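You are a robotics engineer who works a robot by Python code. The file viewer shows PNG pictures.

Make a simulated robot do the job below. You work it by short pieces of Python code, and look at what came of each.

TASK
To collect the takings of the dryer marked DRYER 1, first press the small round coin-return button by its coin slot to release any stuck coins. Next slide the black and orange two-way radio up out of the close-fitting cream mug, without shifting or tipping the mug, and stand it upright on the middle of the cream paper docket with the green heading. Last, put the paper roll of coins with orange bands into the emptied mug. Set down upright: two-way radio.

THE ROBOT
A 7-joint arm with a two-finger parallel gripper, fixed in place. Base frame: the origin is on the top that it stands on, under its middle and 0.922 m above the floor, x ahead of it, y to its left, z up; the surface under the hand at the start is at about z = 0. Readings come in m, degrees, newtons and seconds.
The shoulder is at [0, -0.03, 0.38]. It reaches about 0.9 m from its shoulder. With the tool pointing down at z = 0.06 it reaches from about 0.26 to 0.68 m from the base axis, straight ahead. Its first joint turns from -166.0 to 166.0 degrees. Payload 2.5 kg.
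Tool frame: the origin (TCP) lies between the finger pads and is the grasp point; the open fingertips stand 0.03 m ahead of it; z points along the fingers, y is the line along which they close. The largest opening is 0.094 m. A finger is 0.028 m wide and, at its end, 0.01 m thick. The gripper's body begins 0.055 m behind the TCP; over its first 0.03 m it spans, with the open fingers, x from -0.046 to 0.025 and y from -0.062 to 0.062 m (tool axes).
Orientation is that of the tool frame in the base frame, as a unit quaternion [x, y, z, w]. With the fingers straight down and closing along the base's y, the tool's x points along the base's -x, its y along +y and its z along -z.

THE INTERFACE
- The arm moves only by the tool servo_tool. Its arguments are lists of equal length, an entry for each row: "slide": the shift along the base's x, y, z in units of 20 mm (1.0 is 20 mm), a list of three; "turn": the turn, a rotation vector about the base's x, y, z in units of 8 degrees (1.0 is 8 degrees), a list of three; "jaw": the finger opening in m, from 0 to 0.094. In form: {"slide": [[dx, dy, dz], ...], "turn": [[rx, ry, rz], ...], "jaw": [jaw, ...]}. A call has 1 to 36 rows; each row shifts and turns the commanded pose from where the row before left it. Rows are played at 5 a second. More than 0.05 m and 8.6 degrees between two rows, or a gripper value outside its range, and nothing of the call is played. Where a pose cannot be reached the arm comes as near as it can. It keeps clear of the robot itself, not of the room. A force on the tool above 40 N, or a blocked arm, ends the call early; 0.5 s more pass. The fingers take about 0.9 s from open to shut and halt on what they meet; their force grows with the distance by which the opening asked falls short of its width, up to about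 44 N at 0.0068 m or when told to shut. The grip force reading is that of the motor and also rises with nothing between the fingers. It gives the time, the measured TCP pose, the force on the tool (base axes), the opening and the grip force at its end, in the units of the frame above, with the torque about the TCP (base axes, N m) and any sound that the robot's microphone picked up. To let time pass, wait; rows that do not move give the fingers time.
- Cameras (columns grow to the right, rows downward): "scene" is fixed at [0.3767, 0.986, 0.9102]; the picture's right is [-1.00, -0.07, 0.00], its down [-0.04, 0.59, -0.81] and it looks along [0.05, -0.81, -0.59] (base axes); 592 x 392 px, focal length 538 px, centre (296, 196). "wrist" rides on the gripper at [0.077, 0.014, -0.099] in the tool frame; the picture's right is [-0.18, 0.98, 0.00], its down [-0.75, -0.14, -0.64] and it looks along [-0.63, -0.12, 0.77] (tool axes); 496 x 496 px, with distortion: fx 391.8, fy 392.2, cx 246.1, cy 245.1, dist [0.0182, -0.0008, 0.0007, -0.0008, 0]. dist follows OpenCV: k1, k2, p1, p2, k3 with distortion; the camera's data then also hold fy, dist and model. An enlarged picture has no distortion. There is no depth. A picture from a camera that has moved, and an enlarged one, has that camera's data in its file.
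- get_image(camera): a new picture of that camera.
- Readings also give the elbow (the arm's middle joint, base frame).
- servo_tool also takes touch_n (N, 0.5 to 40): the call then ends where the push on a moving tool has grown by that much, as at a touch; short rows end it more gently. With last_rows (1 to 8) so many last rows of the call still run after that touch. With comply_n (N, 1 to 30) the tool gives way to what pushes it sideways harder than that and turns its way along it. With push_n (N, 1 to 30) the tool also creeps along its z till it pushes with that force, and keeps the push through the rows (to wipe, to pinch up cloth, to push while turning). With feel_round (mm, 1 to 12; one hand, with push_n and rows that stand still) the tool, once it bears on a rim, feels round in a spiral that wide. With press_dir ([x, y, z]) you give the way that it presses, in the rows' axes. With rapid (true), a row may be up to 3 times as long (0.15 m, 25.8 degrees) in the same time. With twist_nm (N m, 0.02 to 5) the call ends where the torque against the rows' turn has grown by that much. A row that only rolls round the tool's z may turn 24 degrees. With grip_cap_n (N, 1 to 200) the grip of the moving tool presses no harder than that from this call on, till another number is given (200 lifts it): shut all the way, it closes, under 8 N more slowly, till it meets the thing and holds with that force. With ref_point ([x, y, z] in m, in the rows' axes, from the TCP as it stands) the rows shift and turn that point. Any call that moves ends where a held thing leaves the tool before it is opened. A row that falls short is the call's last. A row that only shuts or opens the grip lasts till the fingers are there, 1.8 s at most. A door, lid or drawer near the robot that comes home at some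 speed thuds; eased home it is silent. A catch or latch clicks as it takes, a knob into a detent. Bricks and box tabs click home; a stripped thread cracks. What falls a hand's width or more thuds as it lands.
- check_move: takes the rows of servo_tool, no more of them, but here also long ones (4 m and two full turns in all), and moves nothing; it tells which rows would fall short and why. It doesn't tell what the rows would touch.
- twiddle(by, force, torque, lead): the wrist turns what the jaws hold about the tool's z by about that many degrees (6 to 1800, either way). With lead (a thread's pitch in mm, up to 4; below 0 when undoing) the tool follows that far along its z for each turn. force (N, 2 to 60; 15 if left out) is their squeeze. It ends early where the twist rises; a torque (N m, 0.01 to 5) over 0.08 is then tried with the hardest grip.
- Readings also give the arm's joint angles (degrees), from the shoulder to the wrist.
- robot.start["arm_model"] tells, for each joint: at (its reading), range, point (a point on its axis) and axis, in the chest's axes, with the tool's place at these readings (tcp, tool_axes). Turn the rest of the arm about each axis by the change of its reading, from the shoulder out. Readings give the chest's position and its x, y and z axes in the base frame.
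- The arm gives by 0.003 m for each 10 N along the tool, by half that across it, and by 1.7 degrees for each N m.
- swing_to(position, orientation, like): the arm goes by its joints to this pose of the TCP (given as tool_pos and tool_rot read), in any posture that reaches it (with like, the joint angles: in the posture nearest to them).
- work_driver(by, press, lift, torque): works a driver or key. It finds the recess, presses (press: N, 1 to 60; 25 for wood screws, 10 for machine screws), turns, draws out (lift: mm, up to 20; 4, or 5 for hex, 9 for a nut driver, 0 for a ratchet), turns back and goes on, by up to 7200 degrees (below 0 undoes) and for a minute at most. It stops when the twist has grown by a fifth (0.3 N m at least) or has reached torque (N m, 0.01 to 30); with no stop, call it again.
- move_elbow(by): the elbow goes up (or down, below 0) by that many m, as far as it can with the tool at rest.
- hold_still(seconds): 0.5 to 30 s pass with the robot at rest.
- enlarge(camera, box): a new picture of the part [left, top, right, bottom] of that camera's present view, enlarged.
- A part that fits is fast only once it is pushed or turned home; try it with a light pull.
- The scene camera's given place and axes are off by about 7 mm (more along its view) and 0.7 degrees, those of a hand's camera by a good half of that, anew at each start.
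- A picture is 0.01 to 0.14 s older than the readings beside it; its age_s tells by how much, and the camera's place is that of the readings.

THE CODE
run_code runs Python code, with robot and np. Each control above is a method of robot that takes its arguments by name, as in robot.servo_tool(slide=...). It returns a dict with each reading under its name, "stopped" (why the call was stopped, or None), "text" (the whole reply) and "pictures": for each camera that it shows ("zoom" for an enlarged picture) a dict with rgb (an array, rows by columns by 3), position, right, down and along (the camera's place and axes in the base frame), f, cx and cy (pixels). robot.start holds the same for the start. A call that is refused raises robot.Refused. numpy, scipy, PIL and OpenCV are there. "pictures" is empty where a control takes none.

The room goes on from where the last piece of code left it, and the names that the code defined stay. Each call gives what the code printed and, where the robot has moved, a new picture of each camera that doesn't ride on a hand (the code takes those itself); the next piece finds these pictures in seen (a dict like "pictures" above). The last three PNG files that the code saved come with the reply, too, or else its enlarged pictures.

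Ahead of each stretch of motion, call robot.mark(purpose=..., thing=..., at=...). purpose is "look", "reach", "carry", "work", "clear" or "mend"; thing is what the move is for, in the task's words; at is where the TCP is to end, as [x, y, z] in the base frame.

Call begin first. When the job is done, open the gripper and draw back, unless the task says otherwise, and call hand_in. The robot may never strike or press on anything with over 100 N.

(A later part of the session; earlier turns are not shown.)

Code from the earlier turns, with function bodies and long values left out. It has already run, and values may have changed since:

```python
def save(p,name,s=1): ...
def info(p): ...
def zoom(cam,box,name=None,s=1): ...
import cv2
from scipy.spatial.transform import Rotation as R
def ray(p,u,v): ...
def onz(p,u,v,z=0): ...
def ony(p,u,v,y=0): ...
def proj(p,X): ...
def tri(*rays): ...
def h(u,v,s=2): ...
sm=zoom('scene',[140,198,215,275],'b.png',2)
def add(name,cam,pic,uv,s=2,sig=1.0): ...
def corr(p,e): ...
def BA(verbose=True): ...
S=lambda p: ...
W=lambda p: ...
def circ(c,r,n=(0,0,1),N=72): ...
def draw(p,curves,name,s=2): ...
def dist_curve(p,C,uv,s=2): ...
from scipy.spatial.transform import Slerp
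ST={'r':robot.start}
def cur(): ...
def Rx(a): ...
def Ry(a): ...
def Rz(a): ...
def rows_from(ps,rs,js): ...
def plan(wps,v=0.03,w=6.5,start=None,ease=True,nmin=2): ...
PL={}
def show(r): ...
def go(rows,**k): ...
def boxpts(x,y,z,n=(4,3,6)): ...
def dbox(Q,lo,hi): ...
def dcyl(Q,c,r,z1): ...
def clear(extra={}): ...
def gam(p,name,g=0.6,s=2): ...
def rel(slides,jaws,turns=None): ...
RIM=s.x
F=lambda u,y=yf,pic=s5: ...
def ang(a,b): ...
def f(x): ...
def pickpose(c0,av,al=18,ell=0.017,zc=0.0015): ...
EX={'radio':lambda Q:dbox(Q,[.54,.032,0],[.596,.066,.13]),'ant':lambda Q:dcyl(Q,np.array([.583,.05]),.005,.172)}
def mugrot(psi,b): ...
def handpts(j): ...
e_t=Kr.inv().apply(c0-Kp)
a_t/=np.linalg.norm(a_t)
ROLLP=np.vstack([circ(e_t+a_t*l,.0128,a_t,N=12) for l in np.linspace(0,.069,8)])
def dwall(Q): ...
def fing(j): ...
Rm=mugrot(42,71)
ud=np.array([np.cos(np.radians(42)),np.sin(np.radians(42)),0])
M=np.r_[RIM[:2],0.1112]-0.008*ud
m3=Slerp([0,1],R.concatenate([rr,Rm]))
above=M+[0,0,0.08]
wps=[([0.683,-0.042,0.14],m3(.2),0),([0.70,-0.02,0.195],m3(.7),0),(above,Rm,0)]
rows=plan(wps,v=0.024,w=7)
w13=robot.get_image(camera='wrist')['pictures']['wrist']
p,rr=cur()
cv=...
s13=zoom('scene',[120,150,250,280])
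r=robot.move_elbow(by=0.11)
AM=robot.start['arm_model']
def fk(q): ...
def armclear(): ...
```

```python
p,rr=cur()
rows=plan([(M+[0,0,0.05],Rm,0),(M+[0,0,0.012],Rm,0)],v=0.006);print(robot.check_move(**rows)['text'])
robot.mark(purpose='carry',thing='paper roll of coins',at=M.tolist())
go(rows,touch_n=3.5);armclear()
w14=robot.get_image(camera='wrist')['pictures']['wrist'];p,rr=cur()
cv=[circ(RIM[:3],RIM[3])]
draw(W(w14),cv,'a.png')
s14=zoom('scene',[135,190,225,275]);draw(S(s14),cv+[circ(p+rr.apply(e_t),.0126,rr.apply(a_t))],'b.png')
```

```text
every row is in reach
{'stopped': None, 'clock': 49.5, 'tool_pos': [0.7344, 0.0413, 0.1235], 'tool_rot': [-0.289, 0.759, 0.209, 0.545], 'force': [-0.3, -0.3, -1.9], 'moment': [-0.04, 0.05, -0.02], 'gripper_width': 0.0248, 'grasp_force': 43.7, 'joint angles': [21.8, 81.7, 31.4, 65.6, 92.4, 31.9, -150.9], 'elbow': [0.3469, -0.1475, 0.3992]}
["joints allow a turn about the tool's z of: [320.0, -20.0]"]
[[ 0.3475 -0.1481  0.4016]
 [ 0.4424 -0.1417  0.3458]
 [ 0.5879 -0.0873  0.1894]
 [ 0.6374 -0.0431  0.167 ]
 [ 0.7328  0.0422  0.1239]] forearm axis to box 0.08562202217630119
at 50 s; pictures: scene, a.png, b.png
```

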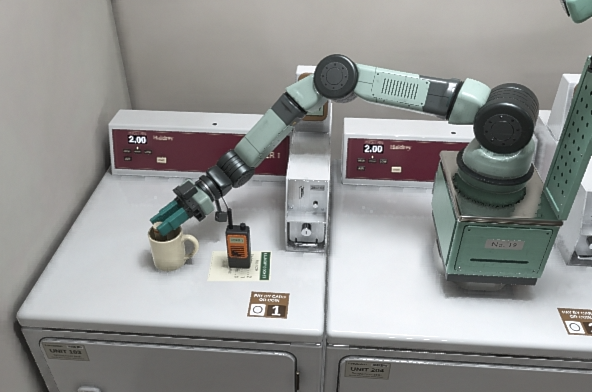

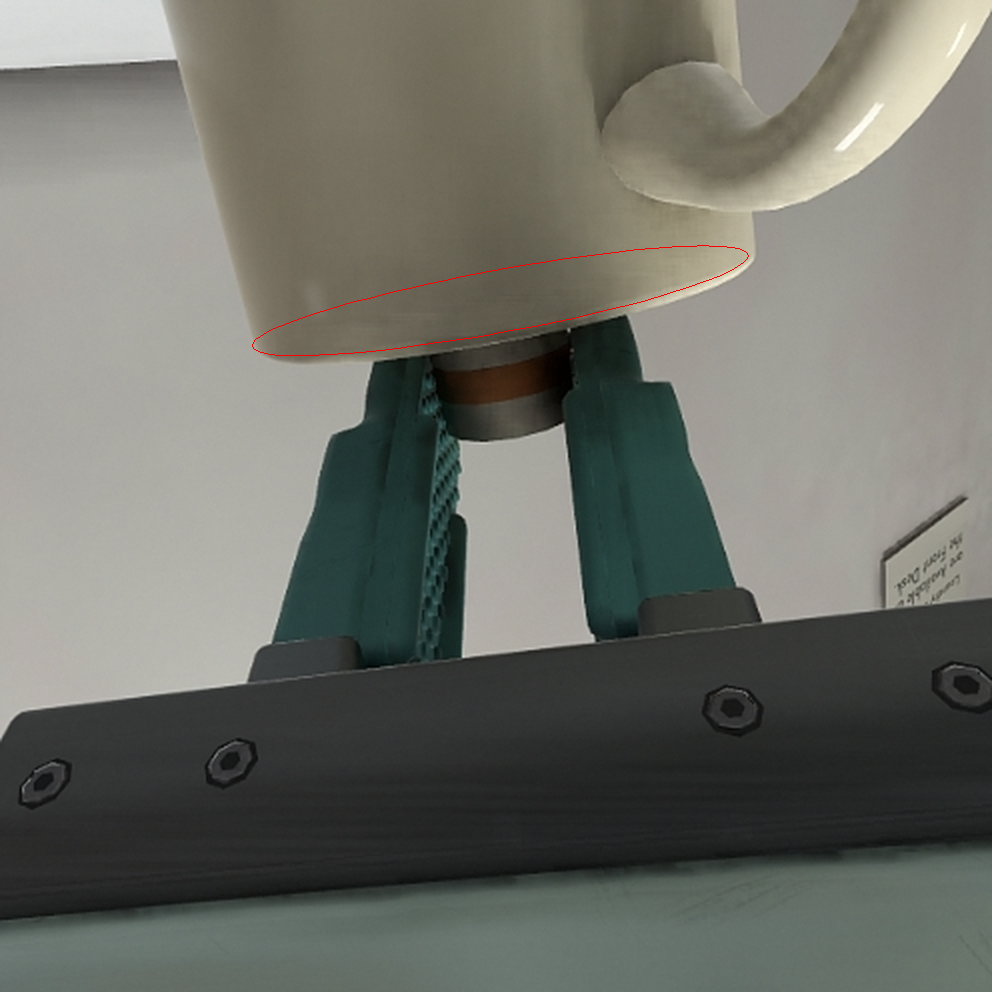

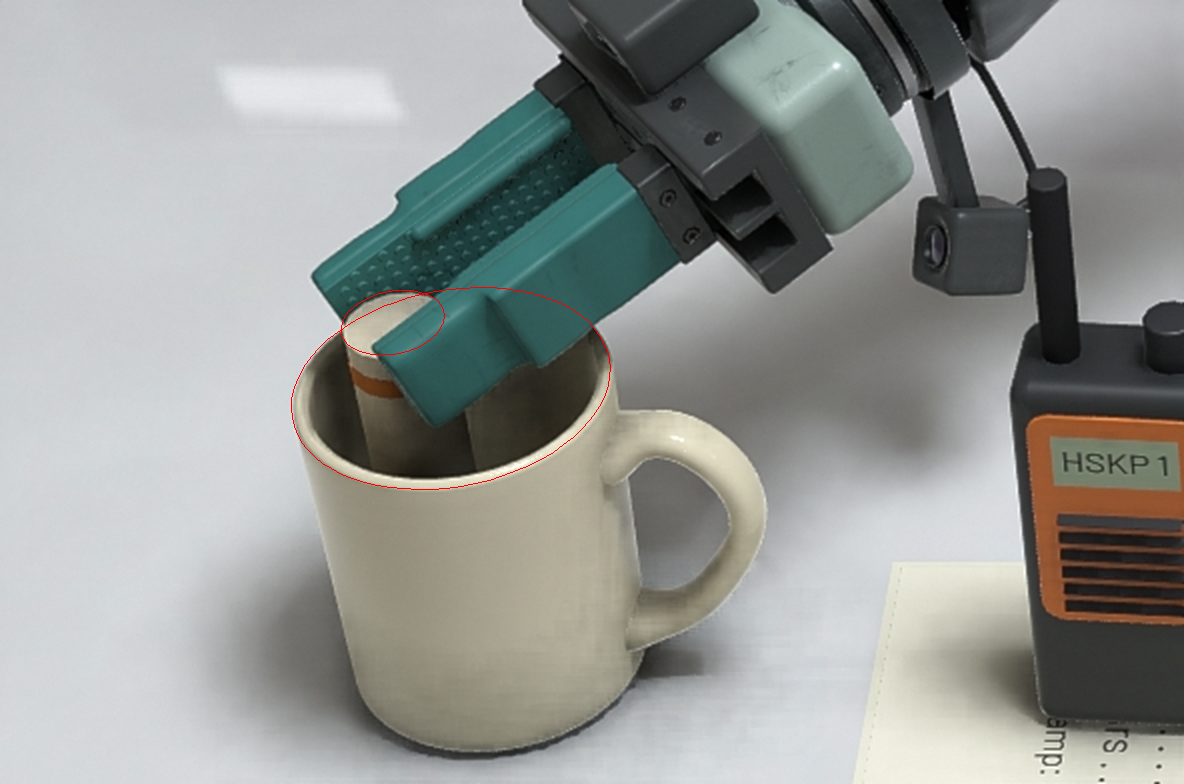

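```python
p,rr=cur()
go(plan([(M+[-0.0003,0.0003,0.006],rr,0),(M+[-0.0003,0.0003,0.0002],rr,0)],v=0.0025),touch_n=3)
p,rr=cur();print('finger-rim',dwall(p+rr.apply(fing(.025))),dwall(p+rr.apply(fing(.031))),'foot',p+rr.apply(e_t+.069*a_t),rr.apply(a_t))
w15=robot.get_image(camera='wrist')['pictures']['wrist'];gam(w15,'a.png',.8)
s15=zoom('scene',[140,198,215,275],'b.png',2)
```

```text
{'stopped': None, 'clock': 51.5, 'tool_pos': [0.7319, 0.0447, 0.1106], 'tool_rot': [-0.289, 0.76, 0.209, 0.544], 'force': [-0.2, 0.4, -1.6], 'moment': [-0.04, 0.04, 0.0], 'gripper_width': 0.0248, 'grasp_force': 44.5, 'joint angles': [21.4, 83.2, 31.5, 64.7, 92.8, 31.9, -152.1], 'elbow': [0.3491, -0.1445, 0.393]}
["joints allow a turn about the tool's z of: [320.0, -20.0]"]
finger-rim 0.0028856125197955305 0.001587527758797851 foot [0.7457 0.0574 0.0374] [-0.012  -0.0063 -0.9999]
at 51 s; pictures: scene, a.png, b.png
```

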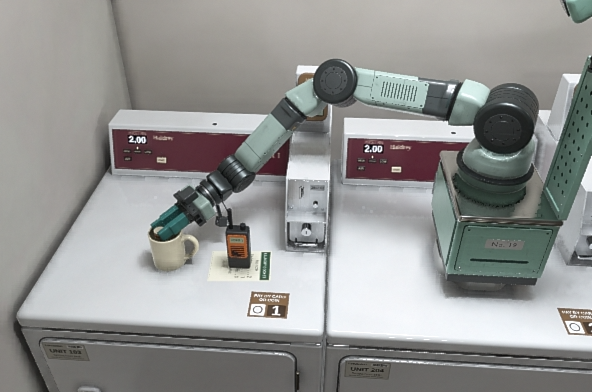

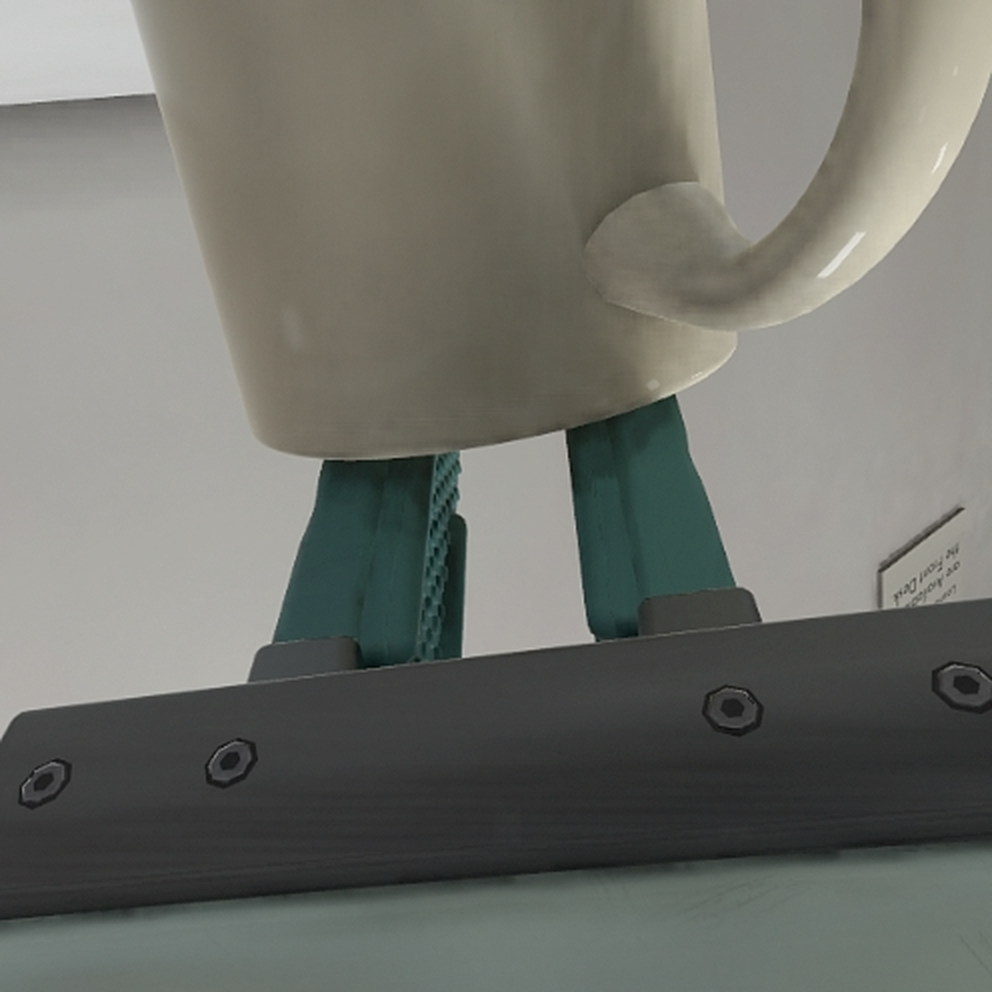

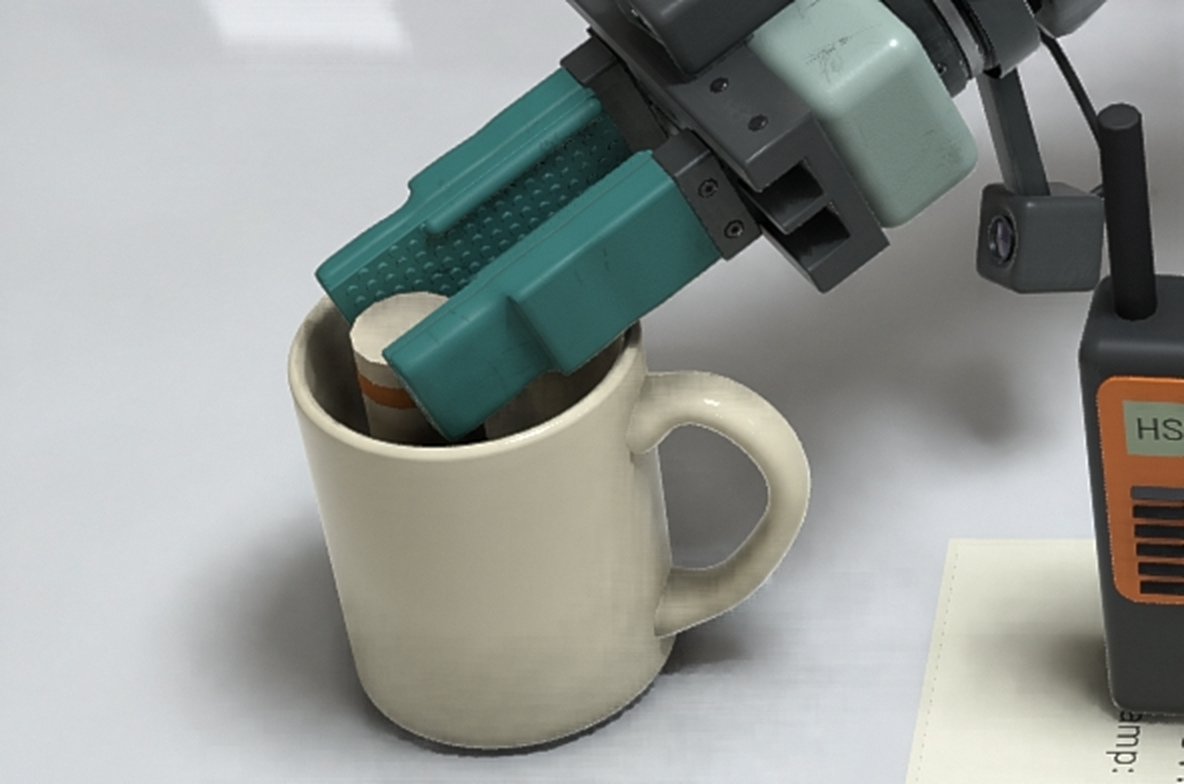

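```python
robot.mark(purpose='carry',thing='paper roll of coins',at=p.tolist())
for capn in(1.6,1.0):
    r=go(rel([[0,0,0]]*4,0.018),grip_cap_n=capn)
    if r['gripper_width']<0.023 or r['stopped']: break
s16=zoom('scene',[140,198,215,275],'b.png',2)
```

```text
{'stopped': None, 'clock': 52.5, 'tool_pos': [0.7318, 0.045, 0.1106], 'tool_rot': [-0.289, 0.761, 0.208, 0.543], 'force': [-0.4, -0.7, -1.6], 'moment': [-0.03, 0.03, -0.02], 'gripper_width': 0.0253, 'grasp_force': 5.0, 'joint angles': [21.4, 83.1, 31.5, 64.8, 92.8, 31.8, -151.9], 'elbow': [0.3491, -0.1445, 0.393]}
['mean force: [-0.05, -0.07, -2.17]', "joints allow a turn about the tool's z of: [320.0, -20.0]"]
{'stopped': None, 'clock': 53.3, 'tool_pos': [0.7319, 0.0451, 0.1102], 'tool_rot': [-0.29, 0.761, 0.208, 0.542], 'force': [-0.2, -0.2, -2.0], 'moment': [-0.05, 0.05, 0.0], 'gripper_width': 0.0253, 'grasp_force': 4.6, 'joint angles': [21.3, 83.1, 31.4, 64.7, 92.7, 31.7, -151.8], 'elbow': [0.35, -0.1458, 0.3909]}
['mean force: [0.15, 0.11, -2.06]', "joints allow a turn about the tool's z of: [320.0, -20.0]"]
at 53 s; pictures: scene, b.png
```

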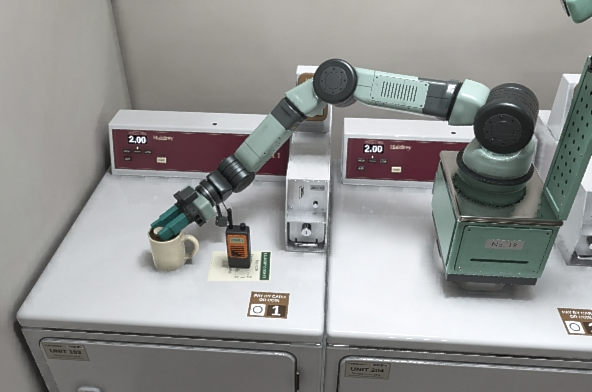

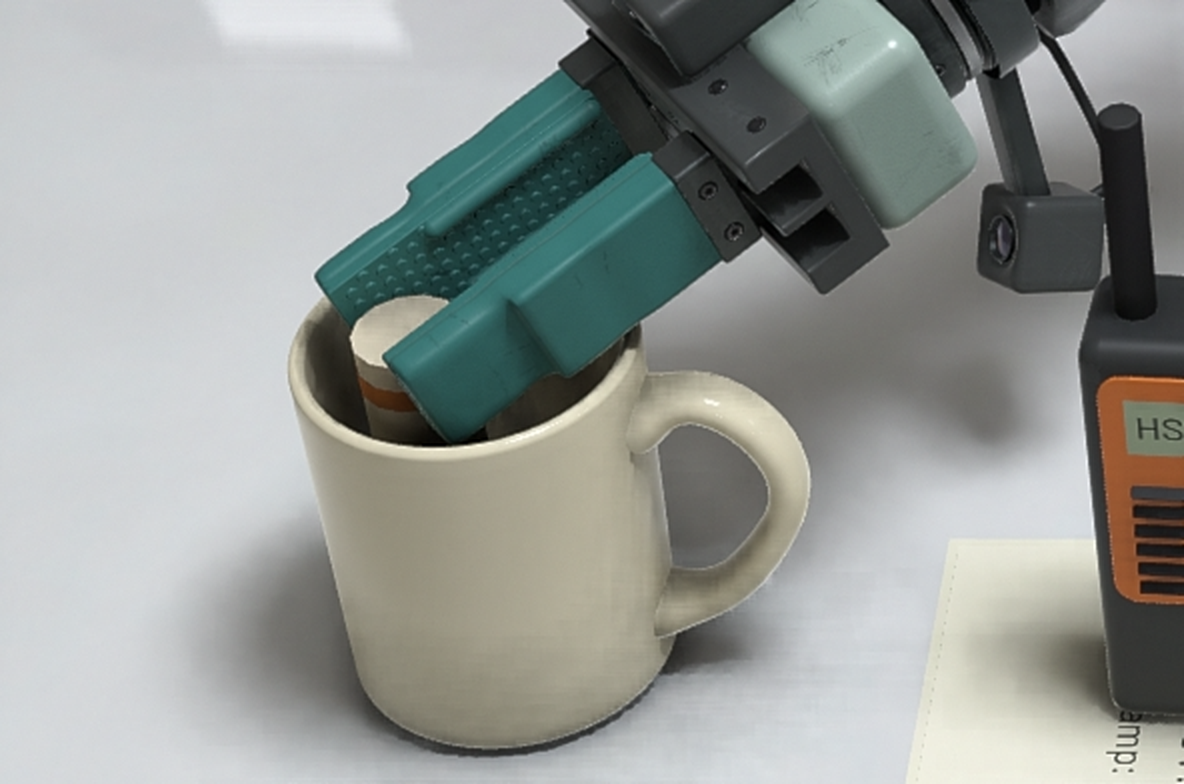

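```python
robot.mark(purpose='clear',thing='paper roll of coins',at=p.tolist())
r=go(rel([[0,0,0]]*4,0.0252))
s17=zoom('scene',[140,198,215,275],'b.png',2)
```

```text
{'stopped': None, 'clock': 54.8, 'tool_pos': [0.7305, 0.0457, 0.1121], 'tool_rot': [-0.29, 0.761, 0.208, 0.542], 'force': [0.4, -0.2, 0.4], 'moment': [0.0, 0.0, 0.0], 'gripper_width': 0.0259, 'grasp_force': 0.0, 'joint angles': [21.5, 83.0, 31.5, 65.0, 92.9, 31.7, -152.1], 'elbow': [0.3509, -0.1466, 0.3908]}
['mean force: [0.08, -0.15, -0.32]', "joints allow a turn about the tool's z of: [320.0, -20.0]"]
at 55 s; pictures: scene, b.png
```

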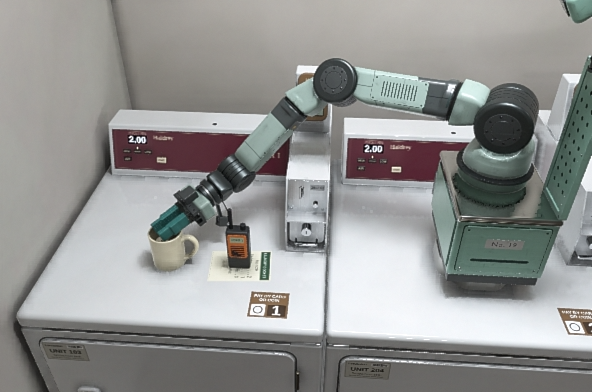

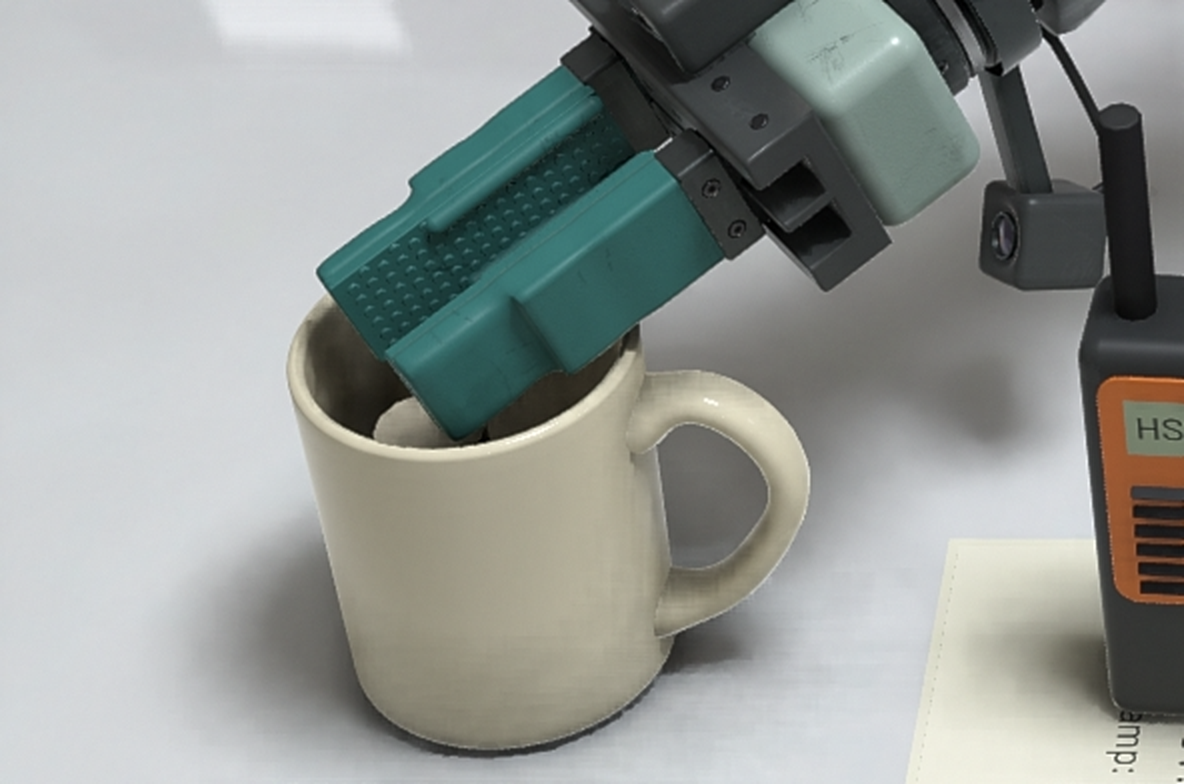

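```python
p,rr=cur();end=p+[-0.005,-0.005,0.16]
rows=plan([(p+[0,0,0.045],rr,0.0252),(end,rr,0.094)],v=0.024);print(robot.check_move(**rows)['text'])
robot.mark(purpose='clear',thing='paper roll of coins',at=end.tolist())
go(rows,grip_cap_n=200)
s18=zoom('scene',[130,175,340,300],'a.png',2)
s19=zoom('scene',[140,198,215,275],'b.png',2)
g=lambda p:cv2.cvtColor(p['rgb'],cv2.COLOR_RGB2GRAY).astype(np.float32)[235:392,130:420]
print('mug shift px',cv2.phaseCorrelate(g(sm),g(s19)))
```

```text
every row is in reach
{'stopped': None, 'clock': 57.0, 'tool_pos': [0.7256, 0.0409, 0.271], 'tool_rot': [-0.289, 0.761, 0.207, 0.542], 'force': [0.5, 0.5, -0.1], 'moment': [0.0, -0.05, 0.01], 'gripper_width': 0.094, 'grasp_force': 0.1, 'joint angles': [23.8, 62.2, 31.5, 77.8, 91.2, 29.3, -140.0], 'elbow': [0.3166, -0.1469, 0.5214]}
["joints allow a turn about the tool's z of: [310.0, -30.0]"]
mug shift px ((-0.1669439781551887, 0.048955989791352295), 1.0068464603424072)
at 57 s; pictures: scene, a.png, b.png
```

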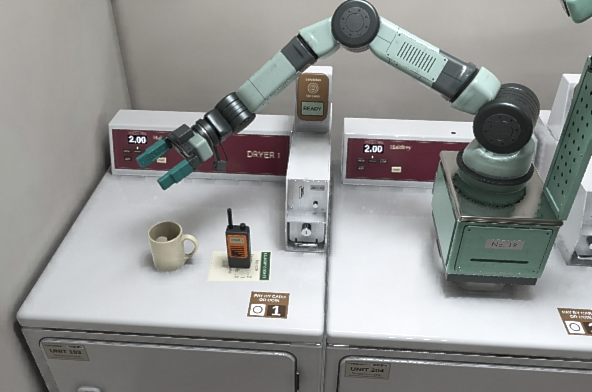

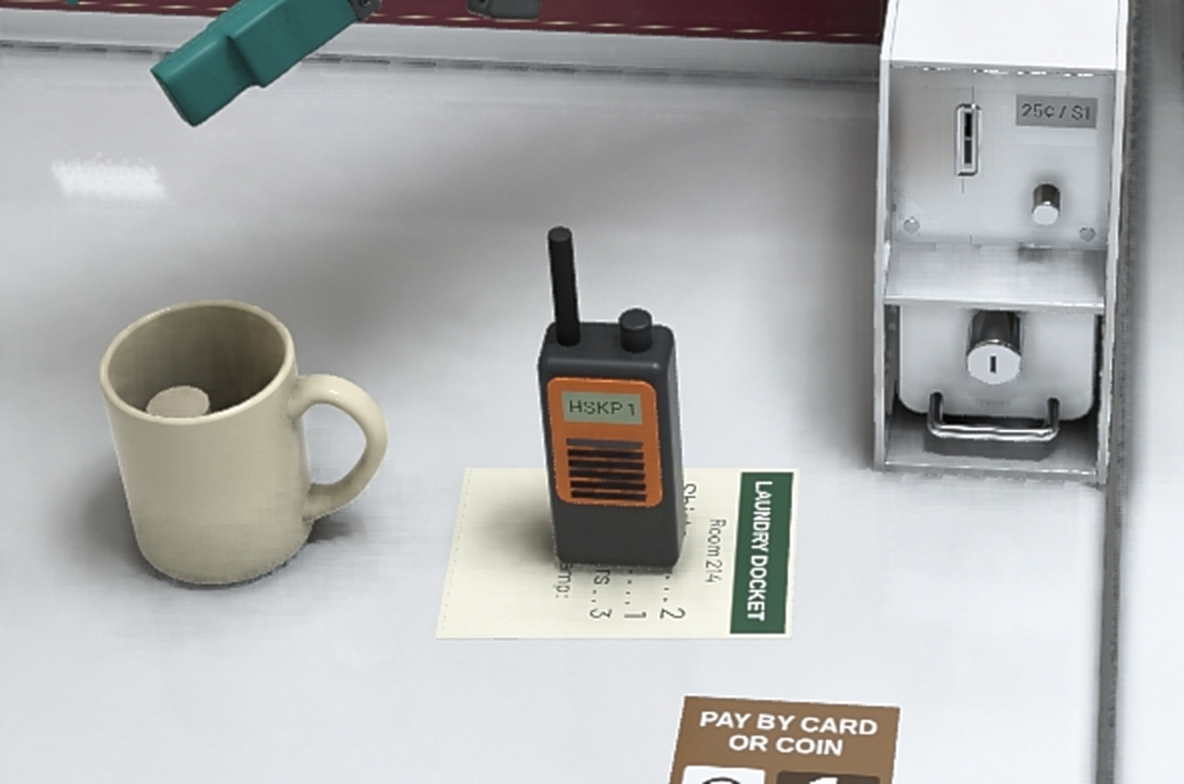

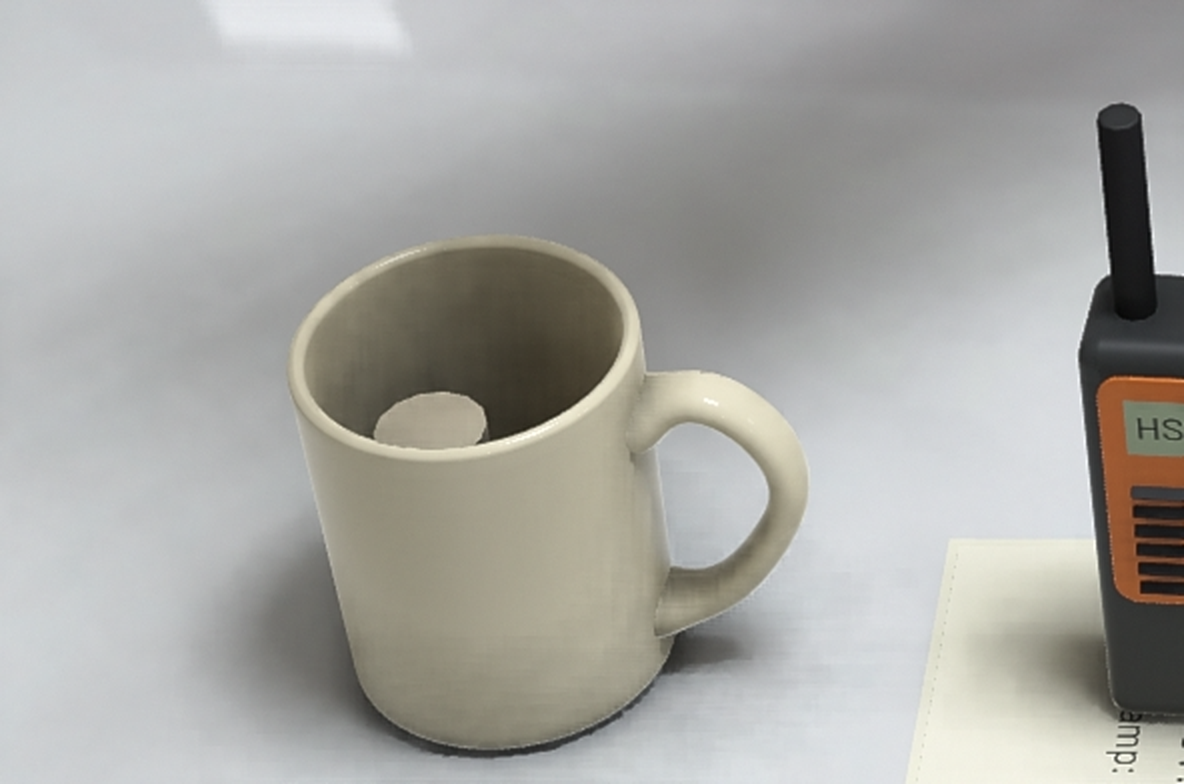

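Request:
hand_in()

```text
Handed in.
```

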